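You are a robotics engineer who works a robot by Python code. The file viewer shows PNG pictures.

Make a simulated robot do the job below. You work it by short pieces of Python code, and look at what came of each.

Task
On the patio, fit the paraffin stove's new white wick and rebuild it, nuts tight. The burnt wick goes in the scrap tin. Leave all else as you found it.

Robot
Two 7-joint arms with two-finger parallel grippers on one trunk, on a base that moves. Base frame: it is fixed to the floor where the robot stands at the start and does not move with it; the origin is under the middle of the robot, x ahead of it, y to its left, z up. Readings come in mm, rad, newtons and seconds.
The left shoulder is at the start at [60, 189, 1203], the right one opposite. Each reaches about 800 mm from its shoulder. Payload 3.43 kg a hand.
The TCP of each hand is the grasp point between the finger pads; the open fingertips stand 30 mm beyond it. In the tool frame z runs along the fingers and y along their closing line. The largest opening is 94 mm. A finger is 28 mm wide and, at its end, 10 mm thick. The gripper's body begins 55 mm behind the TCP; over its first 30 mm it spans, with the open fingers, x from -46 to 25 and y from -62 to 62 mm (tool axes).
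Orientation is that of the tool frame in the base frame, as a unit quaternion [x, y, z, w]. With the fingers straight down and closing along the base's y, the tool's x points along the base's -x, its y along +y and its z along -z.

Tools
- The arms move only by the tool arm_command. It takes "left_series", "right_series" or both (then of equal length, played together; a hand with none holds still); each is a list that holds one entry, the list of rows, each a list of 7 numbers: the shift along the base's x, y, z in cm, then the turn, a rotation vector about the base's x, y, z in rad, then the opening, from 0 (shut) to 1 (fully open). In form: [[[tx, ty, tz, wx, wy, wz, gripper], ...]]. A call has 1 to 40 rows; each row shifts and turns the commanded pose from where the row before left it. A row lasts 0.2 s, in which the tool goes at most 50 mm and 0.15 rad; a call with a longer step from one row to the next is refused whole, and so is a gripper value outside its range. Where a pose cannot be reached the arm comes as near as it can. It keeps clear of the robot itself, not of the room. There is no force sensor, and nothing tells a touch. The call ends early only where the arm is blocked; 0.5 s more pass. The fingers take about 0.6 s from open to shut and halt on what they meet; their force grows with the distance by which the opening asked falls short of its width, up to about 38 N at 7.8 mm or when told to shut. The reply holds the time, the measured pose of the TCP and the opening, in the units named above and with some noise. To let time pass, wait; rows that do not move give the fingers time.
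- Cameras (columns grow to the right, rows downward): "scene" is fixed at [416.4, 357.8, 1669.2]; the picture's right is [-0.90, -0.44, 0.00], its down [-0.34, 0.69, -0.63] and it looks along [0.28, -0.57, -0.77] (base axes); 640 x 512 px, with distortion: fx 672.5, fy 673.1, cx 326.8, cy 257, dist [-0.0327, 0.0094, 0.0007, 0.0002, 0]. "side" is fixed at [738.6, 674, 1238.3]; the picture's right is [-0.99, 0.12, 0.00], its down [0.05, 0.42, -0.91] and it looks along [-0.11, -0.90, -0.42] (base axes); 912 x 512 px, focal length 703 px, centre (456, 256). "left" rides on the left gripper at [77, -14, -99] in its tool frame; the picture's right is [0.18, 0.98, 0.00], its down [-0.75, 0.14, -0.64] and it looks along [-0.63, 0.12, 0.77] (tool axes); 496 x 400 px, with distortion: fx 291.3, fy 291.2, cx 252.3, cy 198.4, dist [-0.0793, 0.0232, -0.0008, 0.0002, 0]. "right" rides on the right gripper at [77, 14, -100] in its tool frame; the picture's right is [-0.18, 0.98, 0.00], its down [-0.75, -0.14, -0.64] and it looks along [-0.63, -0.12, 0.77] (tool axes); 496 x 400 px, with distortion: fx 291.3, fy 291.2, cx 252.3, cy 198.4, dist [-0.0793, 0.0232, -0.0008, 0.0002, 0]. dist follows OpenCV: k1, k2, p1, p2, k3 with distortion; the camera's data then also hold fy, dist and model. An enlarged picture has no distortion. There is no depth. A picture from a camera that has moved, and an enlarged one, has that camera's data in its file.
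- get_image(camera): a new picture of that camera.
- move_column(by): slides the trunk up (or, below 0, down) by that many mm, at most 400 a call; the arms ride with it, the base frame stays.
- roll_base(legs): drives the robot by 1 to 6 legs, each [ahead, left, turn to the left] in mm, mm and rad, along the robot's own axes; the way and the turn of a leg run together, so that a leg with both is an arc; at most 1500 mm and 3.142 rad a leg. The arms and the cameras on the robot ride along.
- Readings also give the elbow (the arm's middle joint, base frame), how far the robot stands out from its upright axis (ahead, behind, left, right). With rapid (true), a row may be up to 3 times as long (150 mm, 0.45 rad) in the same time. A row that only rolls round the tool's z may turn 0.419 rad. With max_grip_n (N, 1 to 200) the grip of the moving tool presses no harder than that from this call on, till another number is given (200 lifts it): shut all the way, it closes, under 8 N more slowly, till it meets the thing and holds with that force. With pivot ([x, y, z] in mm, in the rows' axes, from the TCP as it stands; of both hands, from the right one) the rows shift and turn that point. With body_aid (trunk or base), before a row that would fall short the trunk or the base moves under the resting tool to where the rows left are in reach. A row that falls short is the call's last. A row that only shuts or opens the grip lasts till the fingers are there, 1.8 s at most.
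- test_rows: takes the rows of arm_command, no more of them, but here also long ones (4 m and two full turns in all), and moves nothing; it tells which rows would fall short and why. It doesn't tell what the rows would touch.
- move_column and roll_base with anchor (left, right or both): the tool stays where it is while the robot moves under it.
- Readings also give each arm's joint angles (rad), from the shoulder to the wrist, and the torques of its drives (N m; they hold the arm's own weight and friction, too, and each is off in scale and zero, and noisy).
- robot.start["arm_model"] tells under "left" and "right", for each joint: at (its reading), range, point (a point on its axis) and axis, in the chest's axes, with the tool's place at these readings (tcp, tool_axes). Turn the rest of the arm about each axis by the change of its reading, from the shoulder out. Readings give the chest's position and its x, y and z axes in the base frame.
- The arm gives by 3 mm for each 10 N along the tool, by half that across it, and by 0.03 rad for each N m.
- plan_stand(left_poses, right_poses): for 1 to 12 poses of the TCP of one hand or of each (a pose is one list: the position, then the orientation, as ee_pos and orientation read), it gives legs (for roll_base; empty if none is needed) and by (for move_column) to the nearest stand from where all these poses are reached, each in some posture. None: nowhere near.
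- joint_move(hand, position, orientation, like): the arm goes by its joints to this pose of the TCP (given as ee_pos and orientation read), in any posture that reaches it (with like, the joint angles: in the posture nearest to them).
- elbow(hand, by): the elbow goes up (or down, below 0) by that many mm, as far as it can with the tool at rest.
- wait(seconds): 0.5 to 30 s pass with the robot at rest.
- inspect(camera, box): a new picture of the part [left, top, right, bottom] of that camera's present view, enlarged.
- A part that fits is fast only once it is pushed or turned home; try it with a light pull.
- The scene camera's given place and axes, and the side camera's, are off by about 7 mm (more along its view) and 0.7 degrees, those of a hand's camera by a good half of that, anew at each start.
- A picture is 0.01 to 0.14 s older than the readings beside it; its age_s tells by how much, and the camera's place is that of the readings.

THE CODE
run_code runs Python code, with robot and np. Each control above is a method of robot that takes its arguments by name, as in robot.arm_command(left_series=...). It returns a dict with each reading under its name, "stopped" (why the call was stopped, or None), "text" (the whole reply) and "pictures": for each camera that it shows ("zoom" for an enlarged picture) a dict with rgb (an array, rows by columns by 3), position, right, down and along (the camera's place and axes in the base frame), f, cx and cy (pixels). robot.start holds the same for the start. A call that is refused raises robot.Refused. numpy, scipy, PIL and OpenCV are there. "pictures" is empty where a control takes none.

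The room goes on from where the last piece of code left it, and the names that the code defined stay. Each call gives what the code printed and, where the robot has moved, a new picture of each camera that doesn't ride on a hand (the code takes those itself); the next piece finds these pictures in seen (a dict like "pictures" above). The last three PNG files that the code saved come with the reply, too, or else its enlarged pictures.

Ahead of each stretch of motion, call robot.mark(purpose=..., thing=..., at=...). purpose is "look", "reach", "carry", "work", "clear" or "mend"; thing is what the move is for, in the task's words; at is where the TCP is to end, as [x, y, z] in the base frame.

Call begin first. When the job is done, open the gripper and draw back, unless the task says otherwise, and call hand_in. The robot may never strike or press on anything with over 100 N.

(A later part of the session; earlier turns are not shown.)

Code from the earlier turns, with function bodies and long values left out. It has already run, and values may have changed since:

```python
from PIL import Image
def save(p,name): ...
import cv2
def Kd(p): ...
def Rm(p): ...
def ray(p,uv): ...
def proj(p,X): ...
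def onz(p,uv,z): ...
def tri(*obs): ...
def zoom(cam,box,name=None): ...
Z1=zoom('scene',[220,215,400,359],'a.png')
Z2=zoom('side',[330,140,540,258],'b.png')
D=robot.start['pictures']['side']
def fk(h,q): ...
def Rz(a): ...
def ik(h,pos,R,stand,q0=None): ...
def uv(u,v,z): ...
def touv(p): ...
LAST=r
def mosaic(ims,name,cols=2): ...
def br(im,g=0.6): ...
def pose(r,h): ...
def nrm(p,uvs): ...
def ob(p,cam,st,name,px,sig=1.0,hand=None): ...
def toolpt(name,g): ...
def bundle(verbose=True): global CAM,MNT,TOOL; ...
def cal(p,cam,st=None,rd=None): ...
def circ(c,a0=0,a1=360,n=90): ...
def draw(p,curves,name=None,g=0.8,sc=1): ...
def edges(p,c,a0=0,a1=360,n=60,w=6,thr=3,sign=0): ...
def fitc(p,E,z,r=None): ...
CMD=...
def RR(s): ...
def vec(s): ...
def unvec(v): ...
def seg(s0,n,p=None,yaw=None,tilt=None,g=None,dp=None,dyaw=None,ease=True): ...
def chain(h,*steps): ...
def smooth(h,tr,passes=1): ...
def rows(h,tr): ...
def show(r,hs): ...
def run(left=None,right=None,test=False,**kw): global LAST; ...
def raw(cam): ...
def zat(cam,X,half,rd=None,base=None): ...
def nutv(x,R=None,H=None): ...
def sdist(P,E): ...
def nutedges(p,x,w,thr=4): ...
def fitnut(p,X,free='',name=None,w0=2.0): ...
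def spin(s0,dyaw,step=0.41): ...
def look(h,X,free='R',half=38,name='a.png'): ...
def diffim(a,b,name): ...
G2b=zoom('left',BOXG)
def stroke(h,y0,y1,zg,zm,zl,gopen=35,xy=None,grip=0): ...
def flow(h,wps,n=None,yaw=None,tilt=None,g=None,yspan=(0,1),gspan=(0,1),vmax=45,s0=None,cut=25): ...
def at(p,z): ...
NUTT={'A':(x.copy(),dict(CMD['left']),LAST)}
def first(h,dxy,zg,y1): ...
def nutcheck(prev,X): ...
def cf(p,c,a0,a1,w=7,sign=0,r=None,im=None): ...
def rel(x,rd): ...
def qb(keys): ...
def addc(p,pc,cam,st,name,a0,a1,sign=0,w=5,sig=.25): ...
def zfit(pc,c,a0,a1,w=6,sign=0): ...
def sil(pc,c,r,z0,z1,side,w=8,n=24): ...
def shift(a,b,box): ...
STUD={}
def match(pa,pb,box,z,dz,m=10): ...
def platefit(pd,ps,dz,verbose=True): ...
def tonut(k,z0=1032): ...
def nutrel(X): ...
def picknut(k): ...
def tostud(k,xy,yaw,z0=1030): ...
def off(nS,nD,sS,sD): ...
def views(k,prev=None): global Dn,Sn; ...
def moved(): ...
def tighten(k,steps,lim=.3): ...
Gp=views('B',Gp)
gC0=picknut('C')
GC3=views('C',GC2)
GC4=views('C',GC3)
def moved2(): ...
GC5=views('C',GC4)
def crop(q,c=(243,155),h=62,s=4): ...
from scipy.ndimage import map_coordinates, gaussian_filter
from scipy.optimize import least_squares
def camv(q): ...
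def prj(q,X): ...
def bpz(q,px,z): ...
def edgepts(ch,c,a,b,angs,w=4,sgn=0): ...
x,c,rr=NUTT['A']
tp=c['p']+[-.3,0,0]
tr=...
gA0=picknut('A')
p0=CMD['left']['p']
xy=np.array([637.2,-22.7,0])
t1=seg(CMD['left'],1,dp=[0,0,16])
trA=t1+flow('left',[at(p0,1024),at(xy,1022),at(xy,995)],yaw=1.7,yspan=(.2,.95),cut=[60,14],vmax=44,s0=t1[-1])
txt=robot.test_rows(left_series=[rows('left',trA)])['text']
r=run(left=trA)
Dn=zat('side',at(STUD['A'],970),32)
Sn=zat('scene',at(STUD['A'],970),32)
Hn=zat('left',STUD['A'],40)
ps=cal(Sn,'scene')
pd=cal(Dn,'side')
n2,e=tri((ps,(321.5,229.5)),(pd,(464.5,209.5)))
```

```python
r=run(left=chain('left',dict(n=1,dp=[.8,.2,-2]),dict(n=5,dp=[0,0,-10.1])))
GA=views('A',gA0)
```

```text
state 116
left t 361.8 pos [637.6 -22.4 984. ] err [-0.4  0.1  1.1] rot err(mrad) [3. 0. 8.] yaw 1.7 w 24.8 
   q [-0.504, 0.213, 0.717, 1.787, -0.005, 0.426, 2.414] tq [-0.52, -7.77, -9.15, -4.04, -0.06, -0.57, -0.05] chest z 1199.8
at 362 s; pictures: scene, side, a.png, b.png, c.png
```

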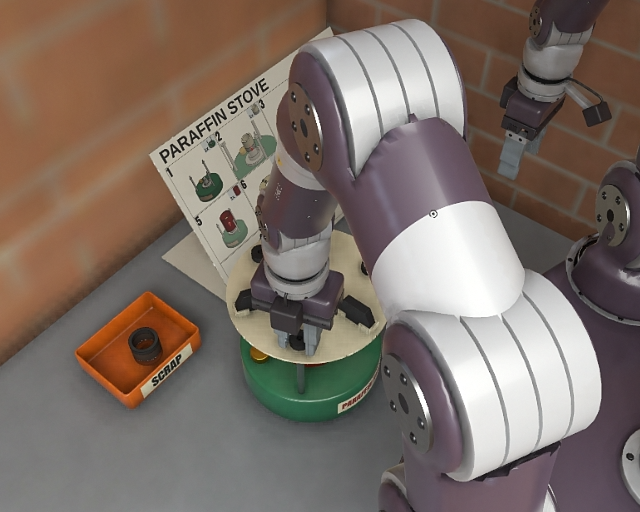

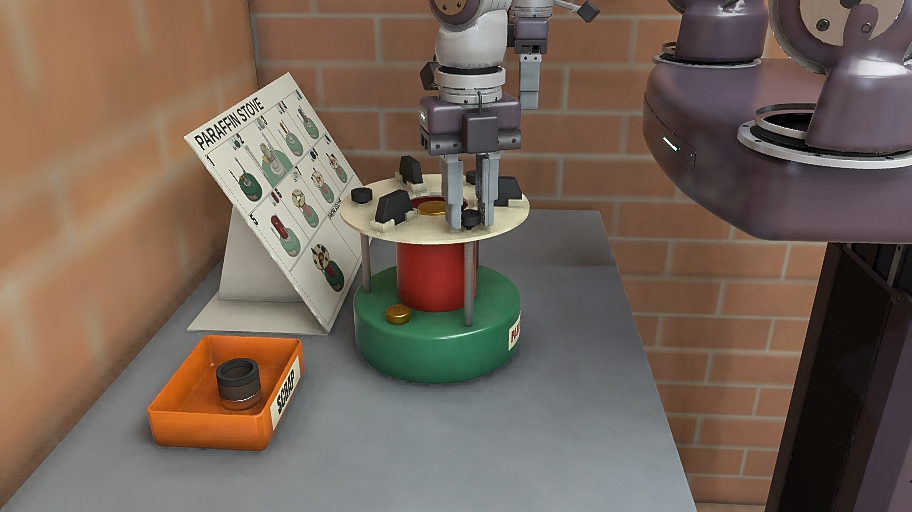

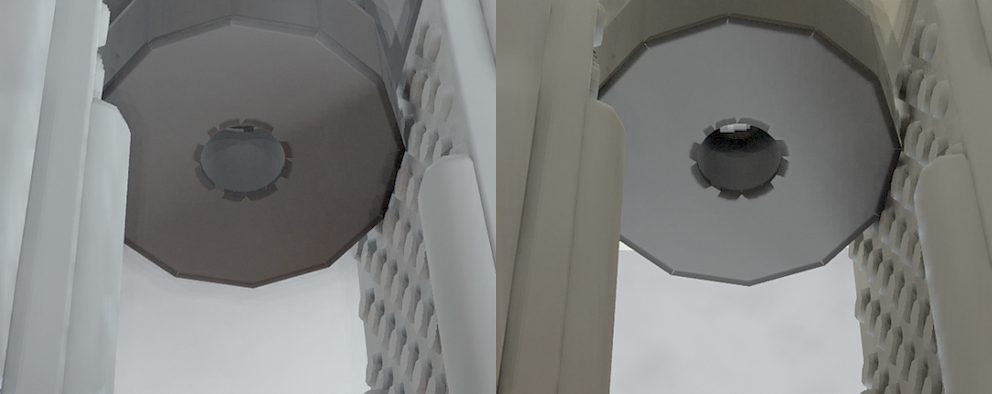

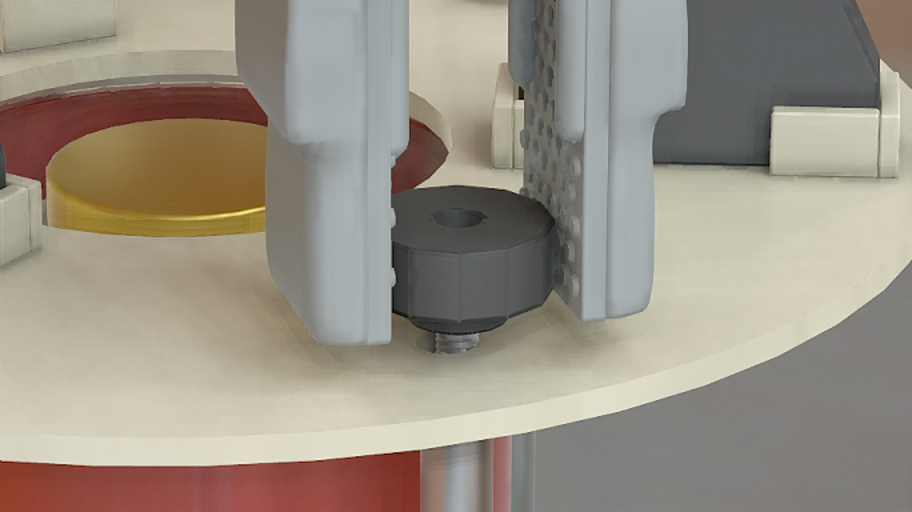

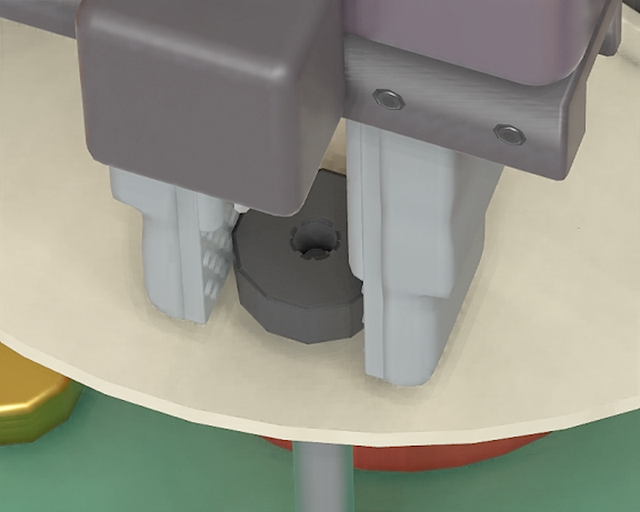

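```python
robot.mark(purpose='work',thing='third nut',at=[637.6,-22.5,979.3])
y0,y1=2.16,-3.6
tr=seg(CMD['left'],2,dp=[-.4,0,-1.3],dyaw=-.25,ease=False);tr+=spin(tr[-1],(y1+.1)-tr[-1]['yaw'],.415);tr+=seg(tr[-1],1,yaw=y1,dp=[0,0,-.4])
r=run(left=tr)
GA2=views('A',GA)
```

```text
state 117
left t 365.2 pos [635.9 -22.4 983.4] err [-1.7  0.1  2.2] rot err(mrad) [-0. -2. 11.] yaw -3.6 w 24.8 
   q [-0.503, 0.223, 0.702, 1.803, 0.0, 0.412, -2.889] tq [0.65, -7.67, -8.39, -2.48, -0.16, -0.09, -0.02] chest z 1199.8
at 365 s; pictures: scene, side, a.png, b.png, c.png
```

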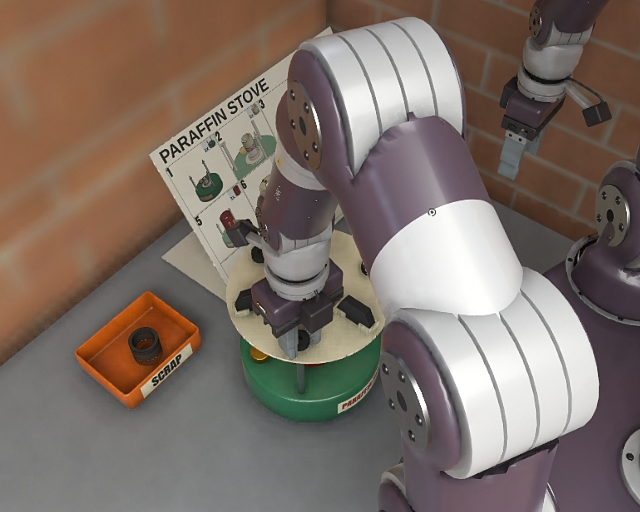

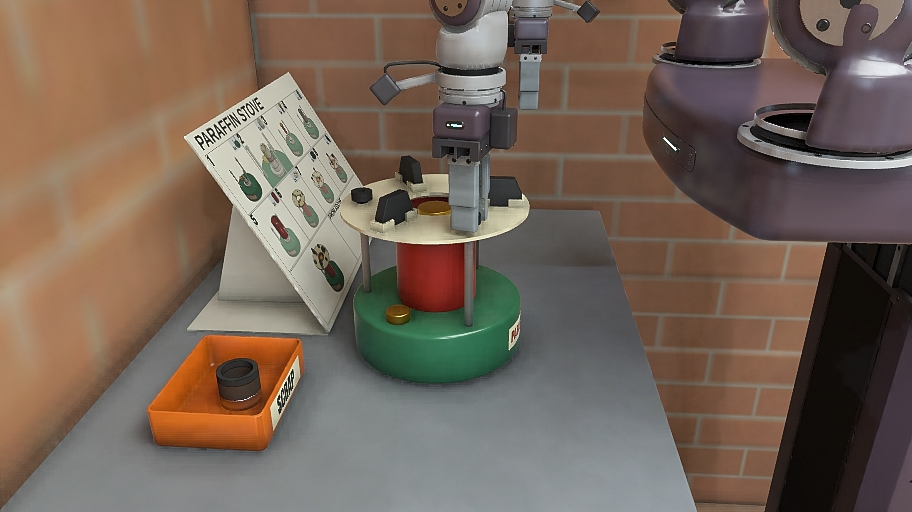

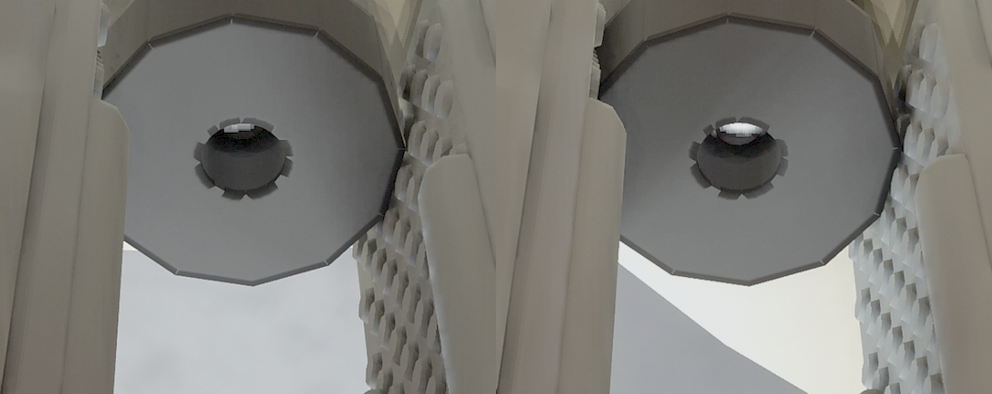

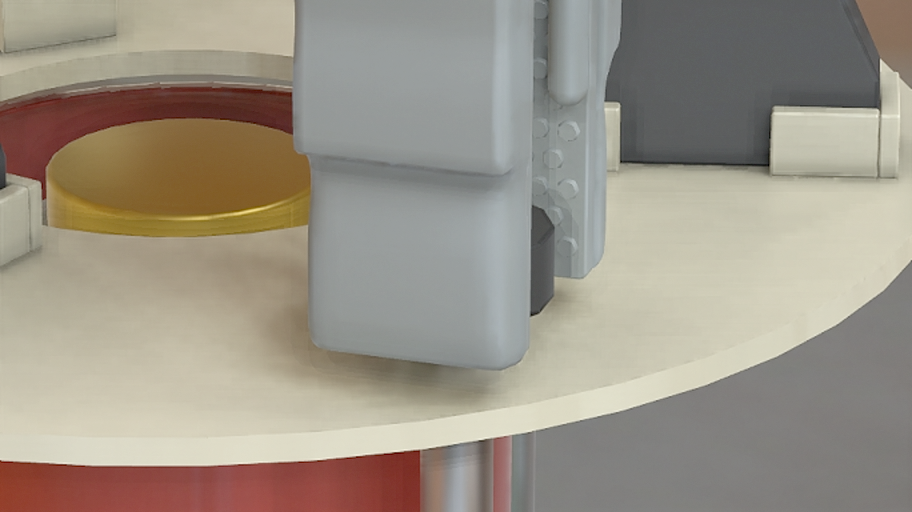

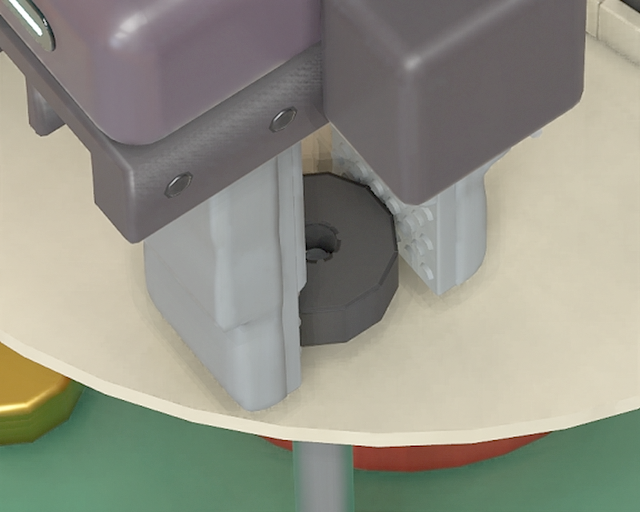

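```python
z=982.5
for i in range(3):
    r=run(left=stroke('left',y0,y1,z,z-.6,z-1.1,xy=[637.1,-22.5])); z-=.92
    if r['stopped'] or abs(r['left_joint torques'][6])>.3: break
GA3=views('A',GA2)
mosaic([br(q['rgb'],.5) for q in [GC3,GA3]],'a.png')
```

```text
state 118
left t 373.0 pos [636.3 -22.2 982.8] err [-0.8  0.3  1.4] rot err(mrad) [ 2.  1. 11.] yaw -3.6 w 22.9 
   q [-0.504, 0.246, 0.672, 1.819, 0.002, 0.407, -2.89] tq [0.13, -7.92, -9.44, -3.47, 0.01, -0.58, -0.1] chest z 1199.8
state 119
left t 380.8 pos [636.4 -22.5 981.9] err [-0.7   0.    1.42] rot err(mrad) [ 3. -3. 11.] yaw -3.6 w 24.4 
   q [-0.506, 0.25, 0.651, 1.838, -0.009, 0.4, -2.878] tq [0.35, -8.76, -9.4, -2.8, -0.22, -0.04, -0.03] chest z 1195.7
state 120
left t 388.6 pos [636.  -22.2 981.5] err [-1.1   0.3   1.94] rot err(mrad) [ 2.  1. 15.] yaw -3.6 w 24.4 
   q [-0.506, 0.258, 0.642, 1.84, -0.003, 0.403, -2.882] tq [-0.04, -8.89, -9.2, -3.25, -0.08, -0.57, -0.12] chest z 1195.9
at 389 s; pictures: scene, side, b.png, c.png, a.png
```

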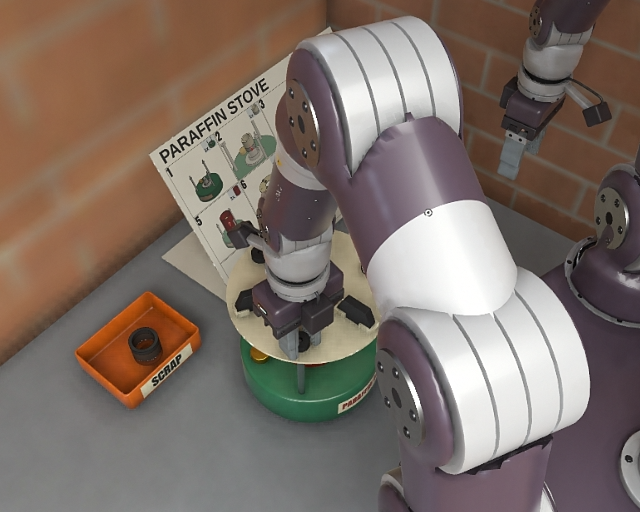

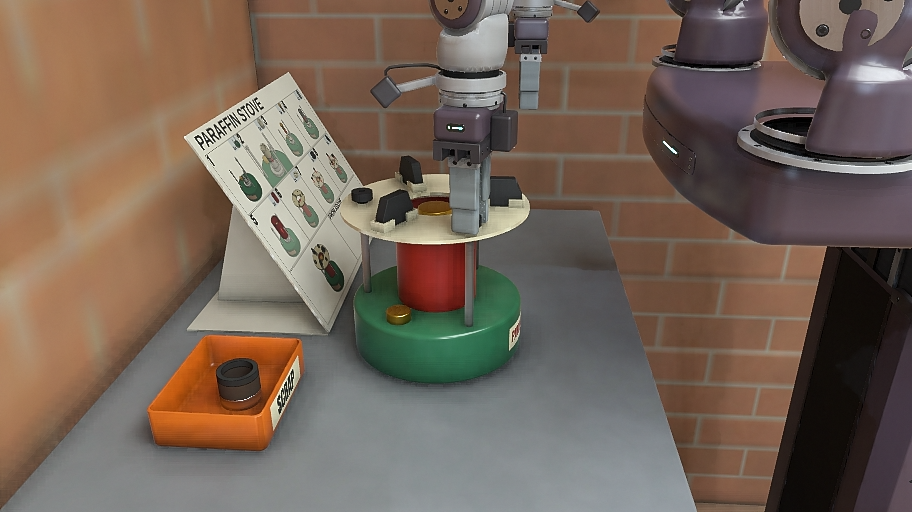

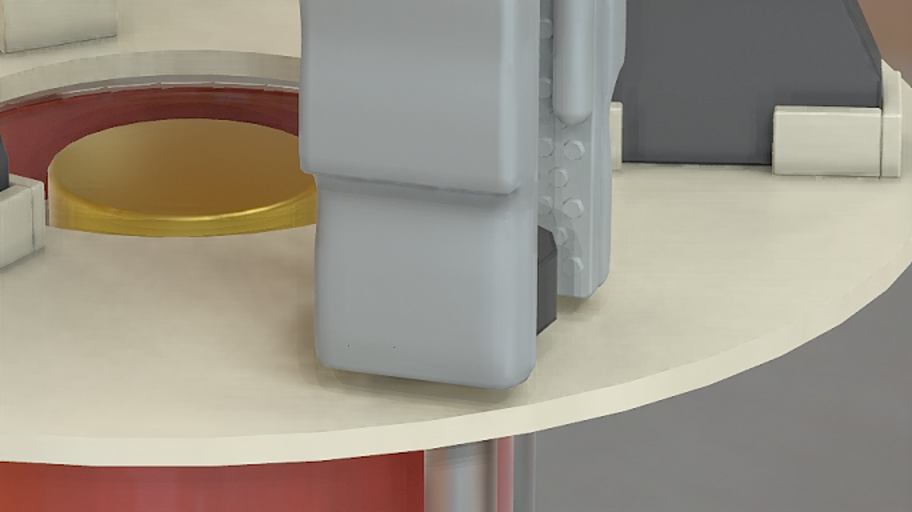

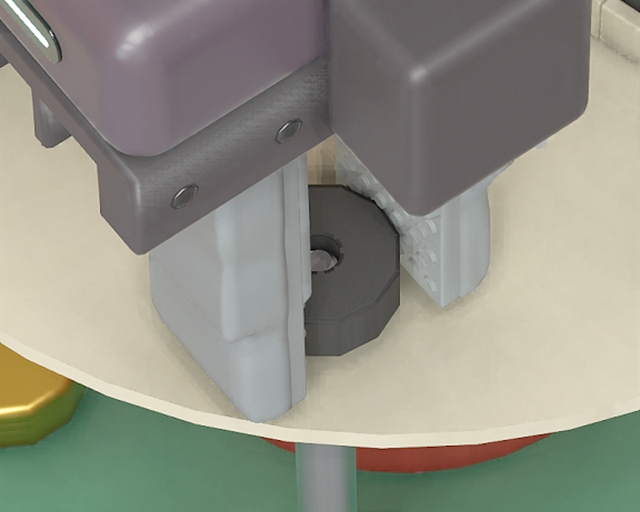

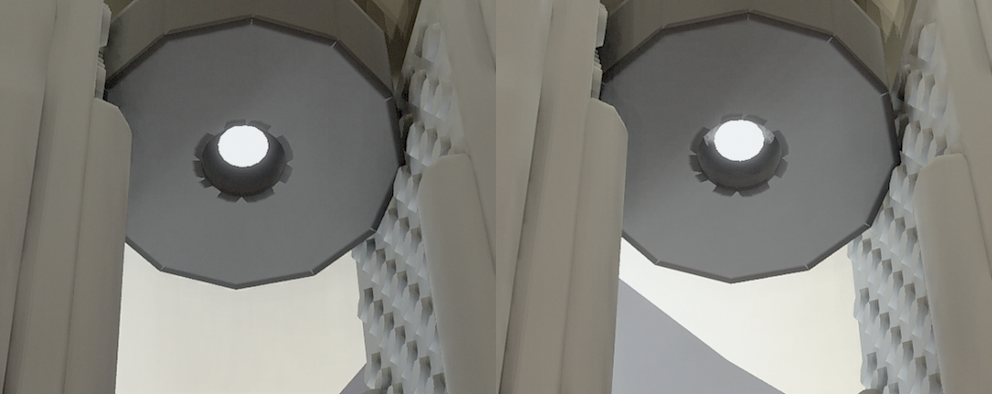

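```python
Dq=zoom('side',[330,140,540,258]);Tq=zoom('side',[330,255,560,385])
tr=stroke('left',y0,y0-2.45,z,z-.3,z-.5)
tr+=seg(tr[-1],7,dyaw=-.7,ease=False)
r=run(left=tr)
GA4=views('A',GA3);moved2()
```

```text
state 121
left t 396.2 pos [636.  -21.9 981.2] err [-1.1   0.6   1.96] rot err(mrad) [-4.  2. 37.] yaw -0.99 w 23.6 
   q [-0.501, 0.26, 0.639, 1.848, 0.009, 0.394, -0.265] tq [0.28, -8.56, -8.09, -2.61, -0.65, -0.13, -0.71] chest z 1195.9
   plate px (array([0.  , 0.03]), 0.996) tank px (array([-0.  ,  0.01]), 0.999)
at 396 s; pictures: scene, side, a.png, b.png, c.png
```

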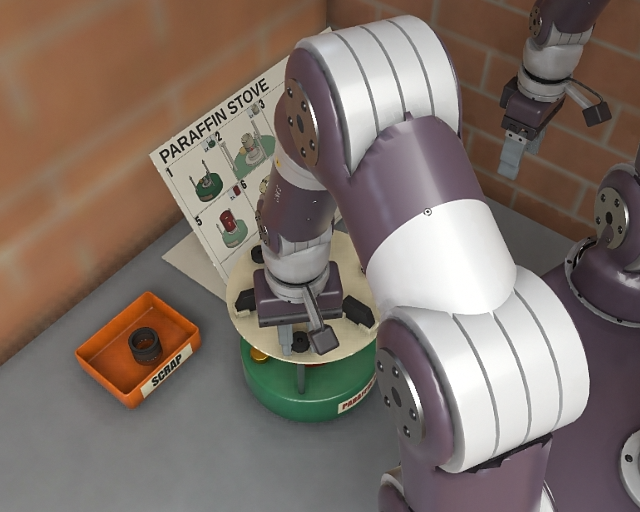

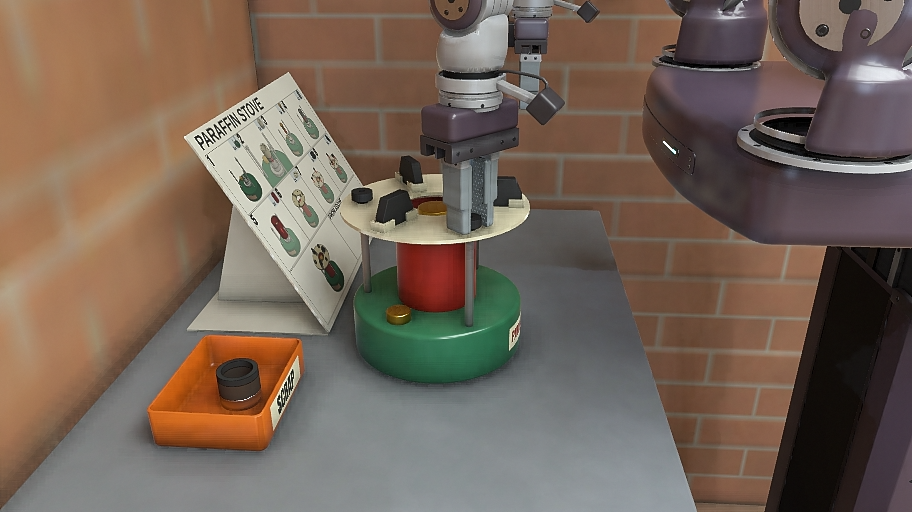

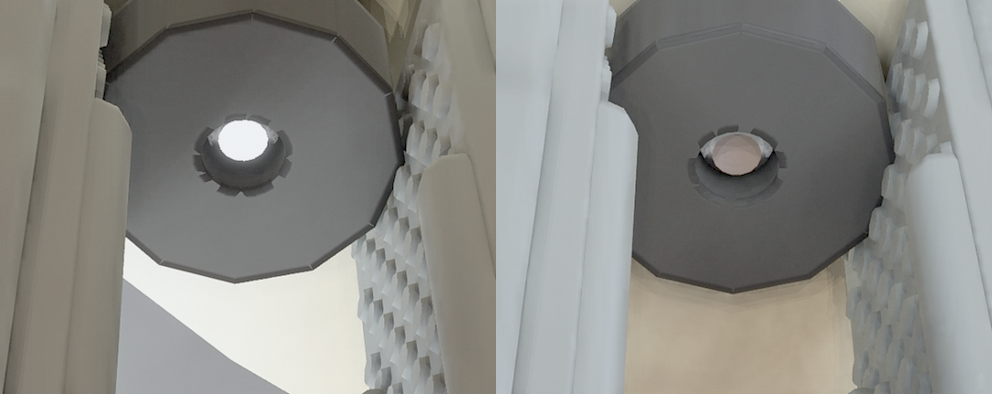

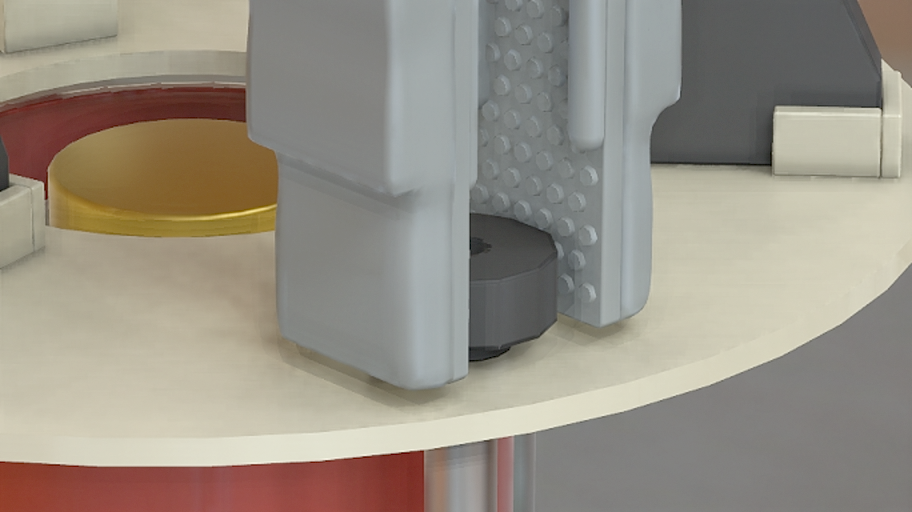

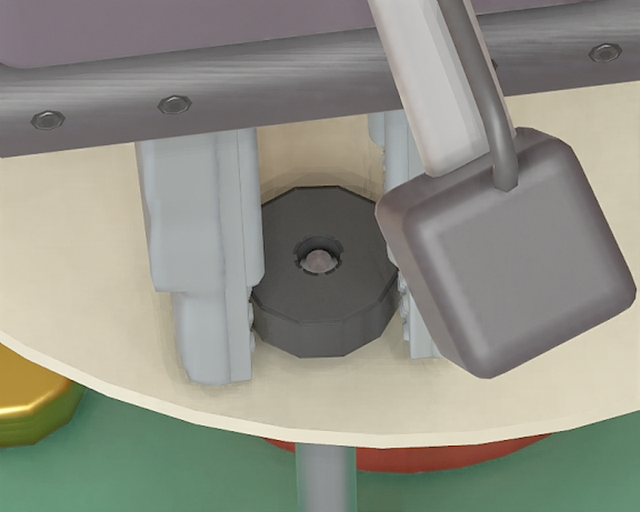

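```python
ims=[]
for name,q,cs,chh in [('G2b',G2b,(243,136.5),(243,150)),('Gp',Gp,(242,152.5),(243,164)),('GC4',GC4,(243.5,147),(243.5,159)),('GC5',GC5,(243,150.5),(243,162)),('GA4',GA4,(241,154),(241,166))]:
    L=gaussian_filter(q['rgb'].astype(float).mean(2),.5)
    es=edgepts(L,cs,25,21.5,np.radians(np.arange(25,156,5)),sgn=-1)
    eh=edgepts(L,chh,41,33,np.radians(np.r_[np.arange(208,238,3),np.arange(303,333,3)]),w=3.5)
    P,r_,d_,a_=camv(q);z0=P[2]-117.0
    def f(x):
        return np.r_[np.linalg.norm(bpz(q,eh,z0)[:,:2]-x[:2],axis=1)-3.3,np.linalg.norm(bpz(q,es,z0-x[2])[:,:2]-x[:2],axis=1)-2.02]
    c0=bpz(q,[243,160],z0)[0]
    o=least_squares(f,[c0[0],c0[1],2.5],loss='soft_l1',f_scale=.03)
    print(name,round(o.x[2],3),round(np.std(o.fun),3))
    im=cv2.resize(br(q['rgb'],.5)[100:210,188:298],None,fx=4.5,fy=4.5,interpolation=cv2.INTER_CUBIC).copy()
    for p_ in np.r_[es,eh]: cv2.circle(im,(int((p_[0]-188+.5)*4.5),int((p_[1]-100+.5)*4.5)),1,(255,0,0),-1)
    ims.append(im)
mosaic([ims[0],ims[4],ims[1],ims[3]],'a.png')
```

```text
G2b 2.183 0.02
Gp 1.557 0.074
GC4 1.573 0.077
GC5 1.561 0.025
GA4 1.586 0.024
at 396 s; pictures: a.png
```

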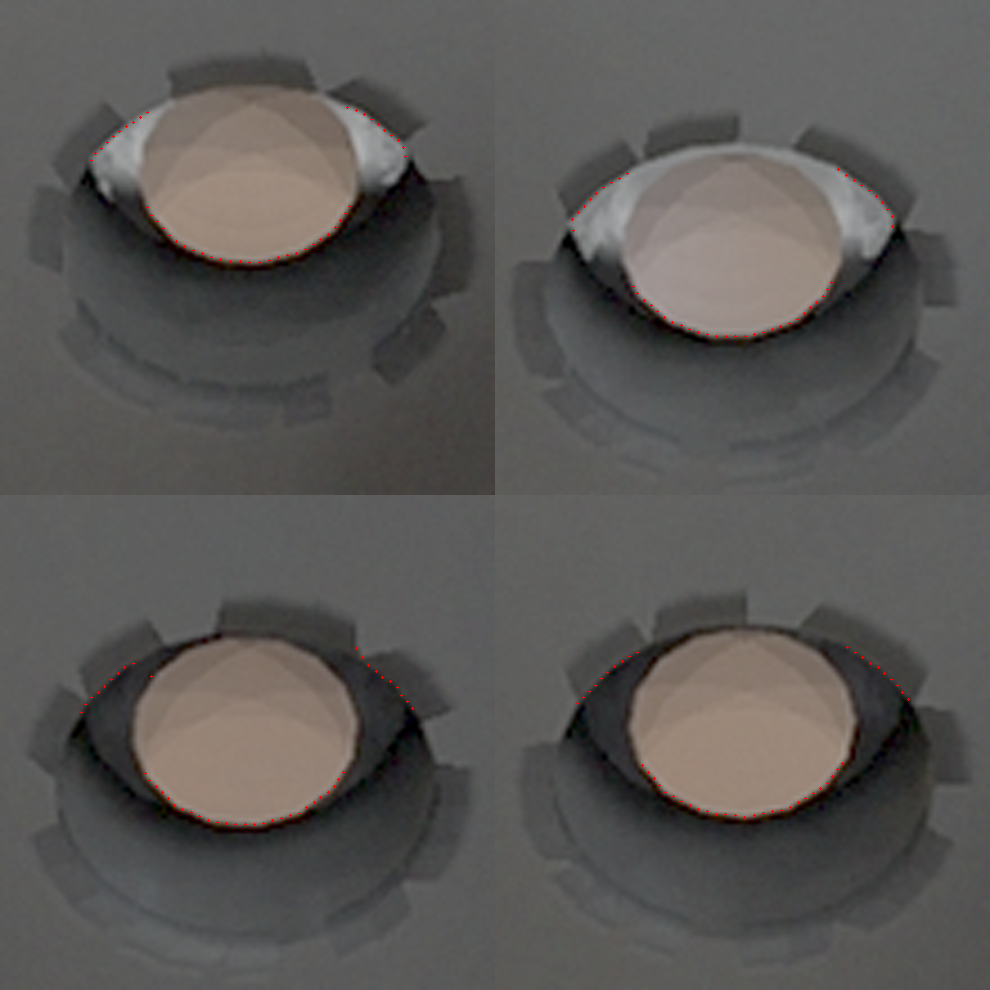

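```python
robot.mark(purpose='clear',thing='third nut',at=[600,290,1040])
t1=seg(CMD['left'],1,g=38)
t1+=seg(t1[-1],1,dp=[0,0,14])
p0=CMD['left']['p']
tr=t1+flow('left',[at(p0,1036),np.array([600,290,1040.])],yaw=-.195,tilt=[0,0,0],g=60,gspan=(.3,.8),yspan=(0.15,.95),cut=[20],vmax=44,s0=t1[-1])
for t in tr: print(np.round(t['p'],1),round(t['yaw'],2),round(t['g'],1))
txt=robot.test_rows(left_series=[rows('left',tr)])['text'];print(txt)
assert 'every row is in reach' in txt
r=run(left=tr)
F2=zoom('side',[330,140,540,258]);F1=zoom('scene',[220,215,400,359])
save_=np.vstack([br(Z2['rgb']),br(F2['rgb'])]);Image.fromarray(save_).save('a.png')
mosaic([br(Z1['rgb']),br(F1['rgb'])],'b.png')
Image.fromarray(np.vstack([D['rgb'],raw('side')['rgb']])).save('c.png')
```

```text
[637.1 -22.5 979.2] -0.99 38.0
[637.1 -22.5 993.2] -0.99 38.0
[ 637.1  -22.5 1003.1] -0.99 38.0
[ 636.7  -19.4 1028.7] -0.96 38.0
[ 632.    20.4 1036.5] -0.87 38.0
[ 627.    62.6 1037.1] -0.78 40.8
[ 622.   104.9 1037.6] -0.69 44.8
[ 617.   147.1 1038.2] -0.6 48.8
[ 612.   189.3 1038.7] -0.51 52.8
[ 606.9  231.5 1039.3] -0.42 56.8
[ 603.1  264.  1039.7] -0.33 60.0
[ 600.8  283.5 1039.9] -0.24 60.0
[ 600.  290. 1040.] -0.2 60.0
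every row is in reach
state 122
left t 399.4 pos [ 601.8  289.2 1040.2] err [ 1.8 -0.8  0.2] rot err(mrad) [-2.  0. 13.] yaw -0.195 w 60.2 
   q [0.656, -0.079, 0.599, 2.218, 0.005, 0.407, -0.646] tq [-0.08, -5.42, -7.74, -3.18, -0.11, -0.29, -0.09] chest z 1203.7
at 399 s; pictures: scene, side, a.png, b.png, c.png
```

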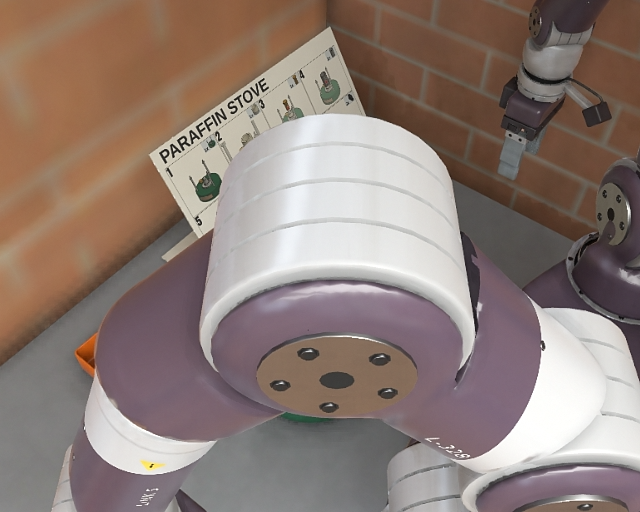

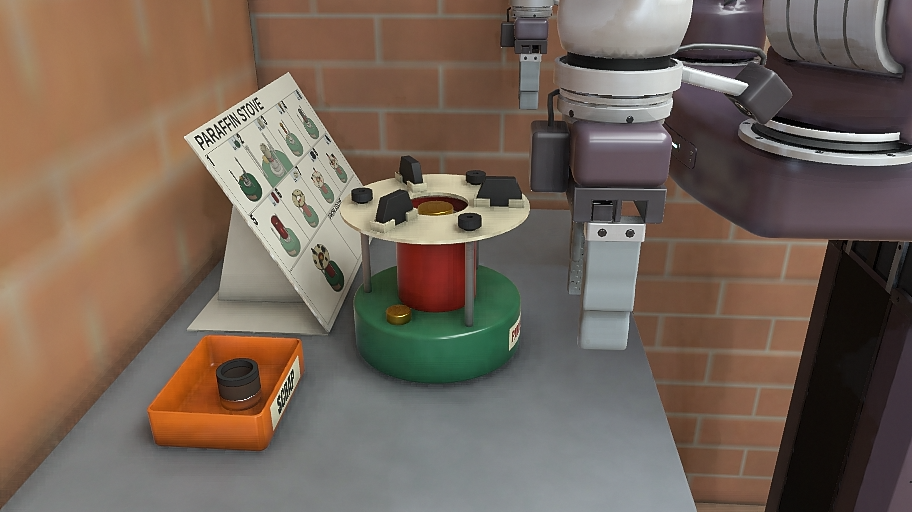

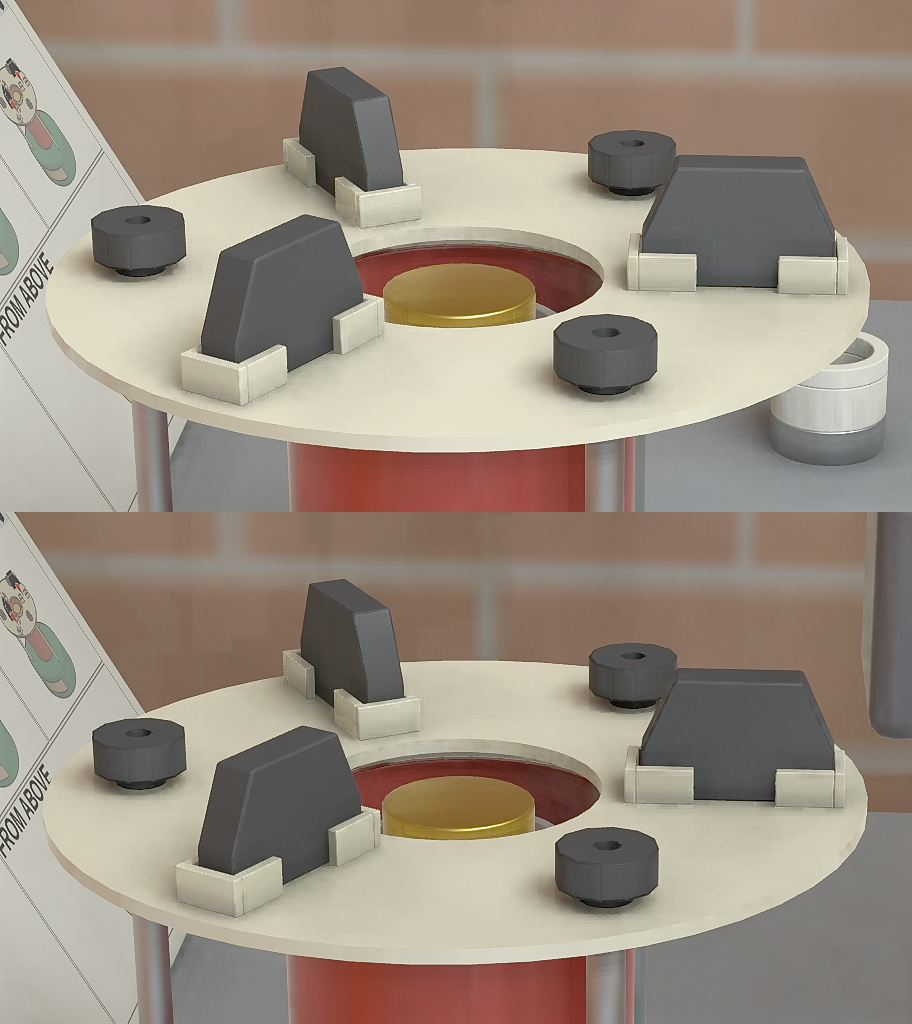

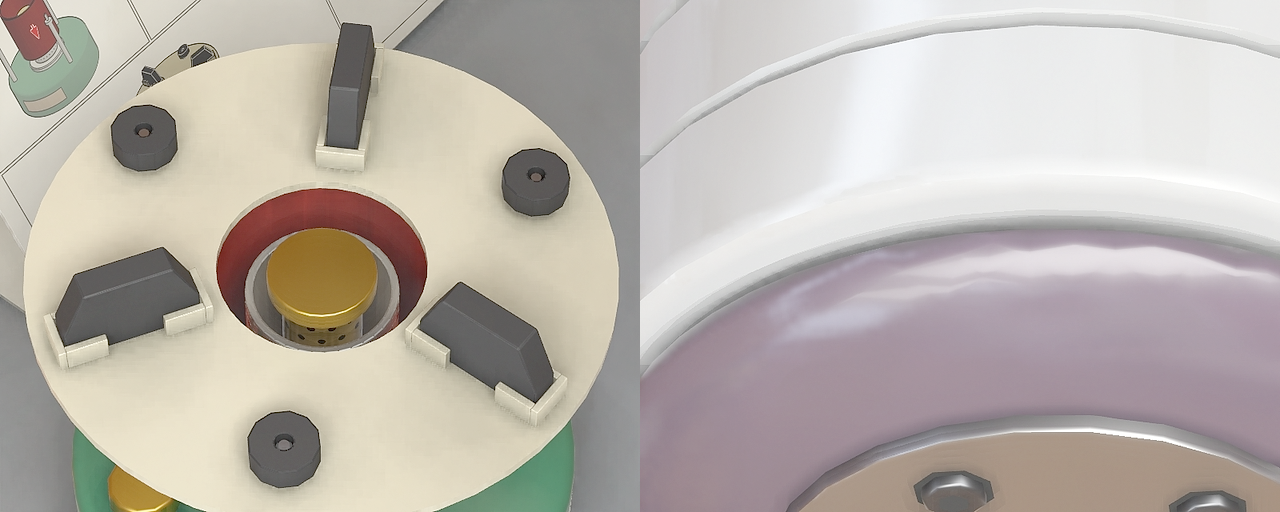

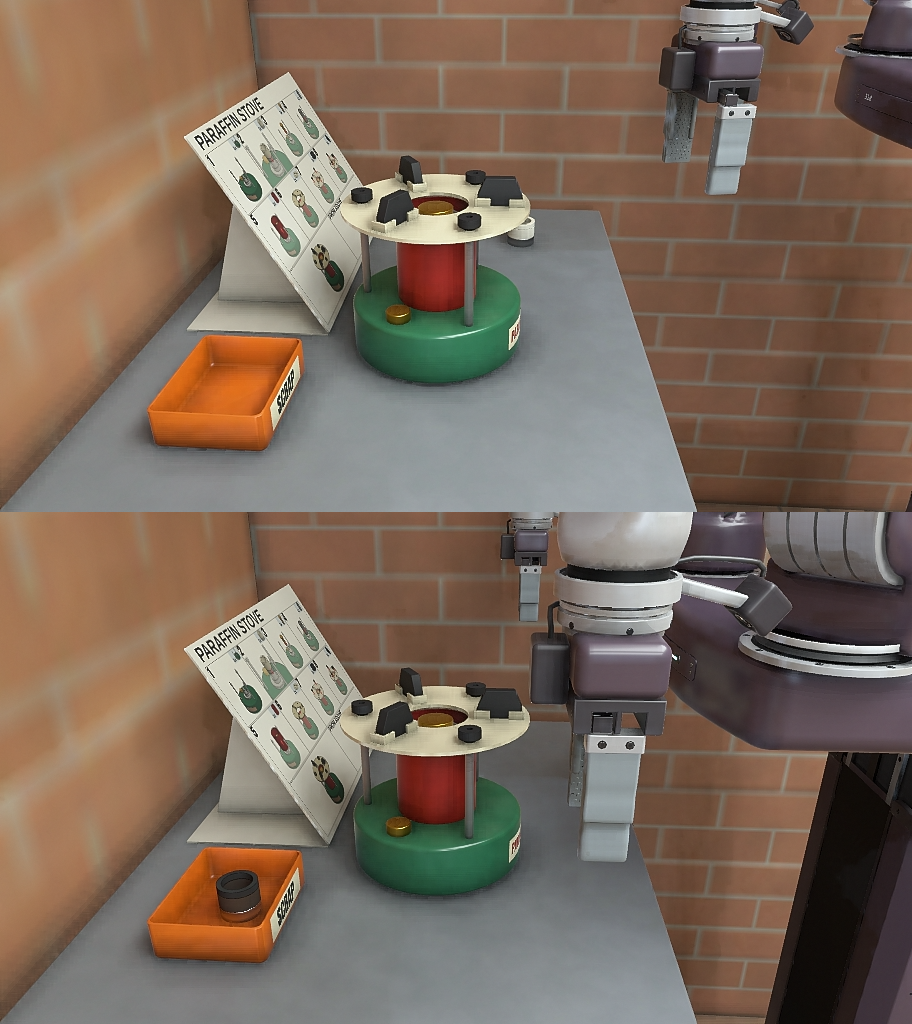

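```python
for n_,b in dict(nutB=[85,198,192,262],nutA=[548,308,662,385],nutC=[583,124,676,158],rest_far=[300,60,400,130],rest_near=[210,208,360,290],rest_right=[690,150,815,220],spreader=[400,270,525,320],plate_rim=[330,425,560,455]).items():
    print(n_,shift(Z2,F2,b))
print('px per mm about 3.9')
Image.fromarray(zoom('side',[135,320,320,460])['rgb']).save('a.png')
print(LAST['left_gripper_width'],LAST['right_gripper_width'],LAST['right_ee_pos'])
```

```text
nutB (array([0.69, 0.88]), 0.972)
nutA (array([1.32, 0.87]), 0.957)
nutC (array([0.96, 0.67]), 0.948)
rest_far (array([1.07, 0.27]), 0.982)
rest_near (array([-2.72, -0.8 ]), 0.985)
rest_right (array([-0.96,  1.28]), 0.926)
spreader (array([1.84, 0.11]), 0.932)
plate_rim (array([-2.21,  0.26]), 0.969)
px per mm about 3.9
60.2 60.3 [486.5, -428.9, 1020.9]
at 399 s; pictures: a.png
```

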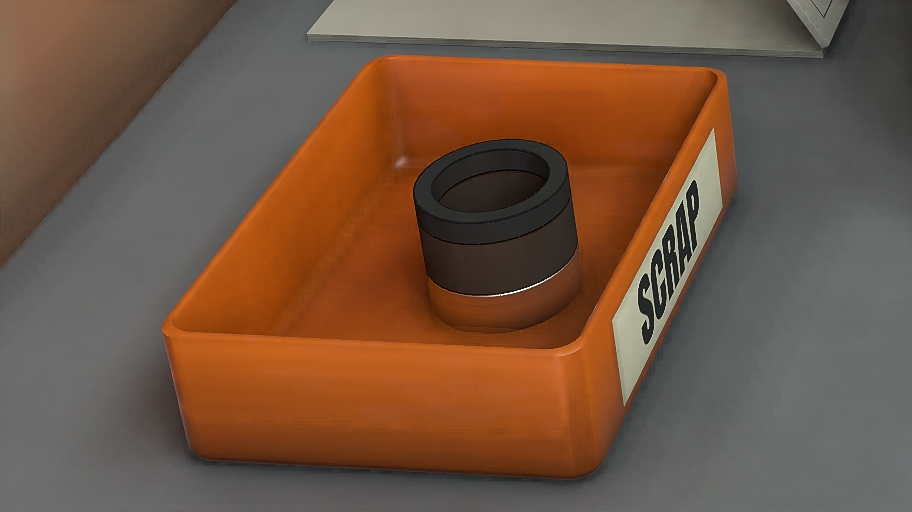

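Request:
hand_in()

```text
Handed in.
```

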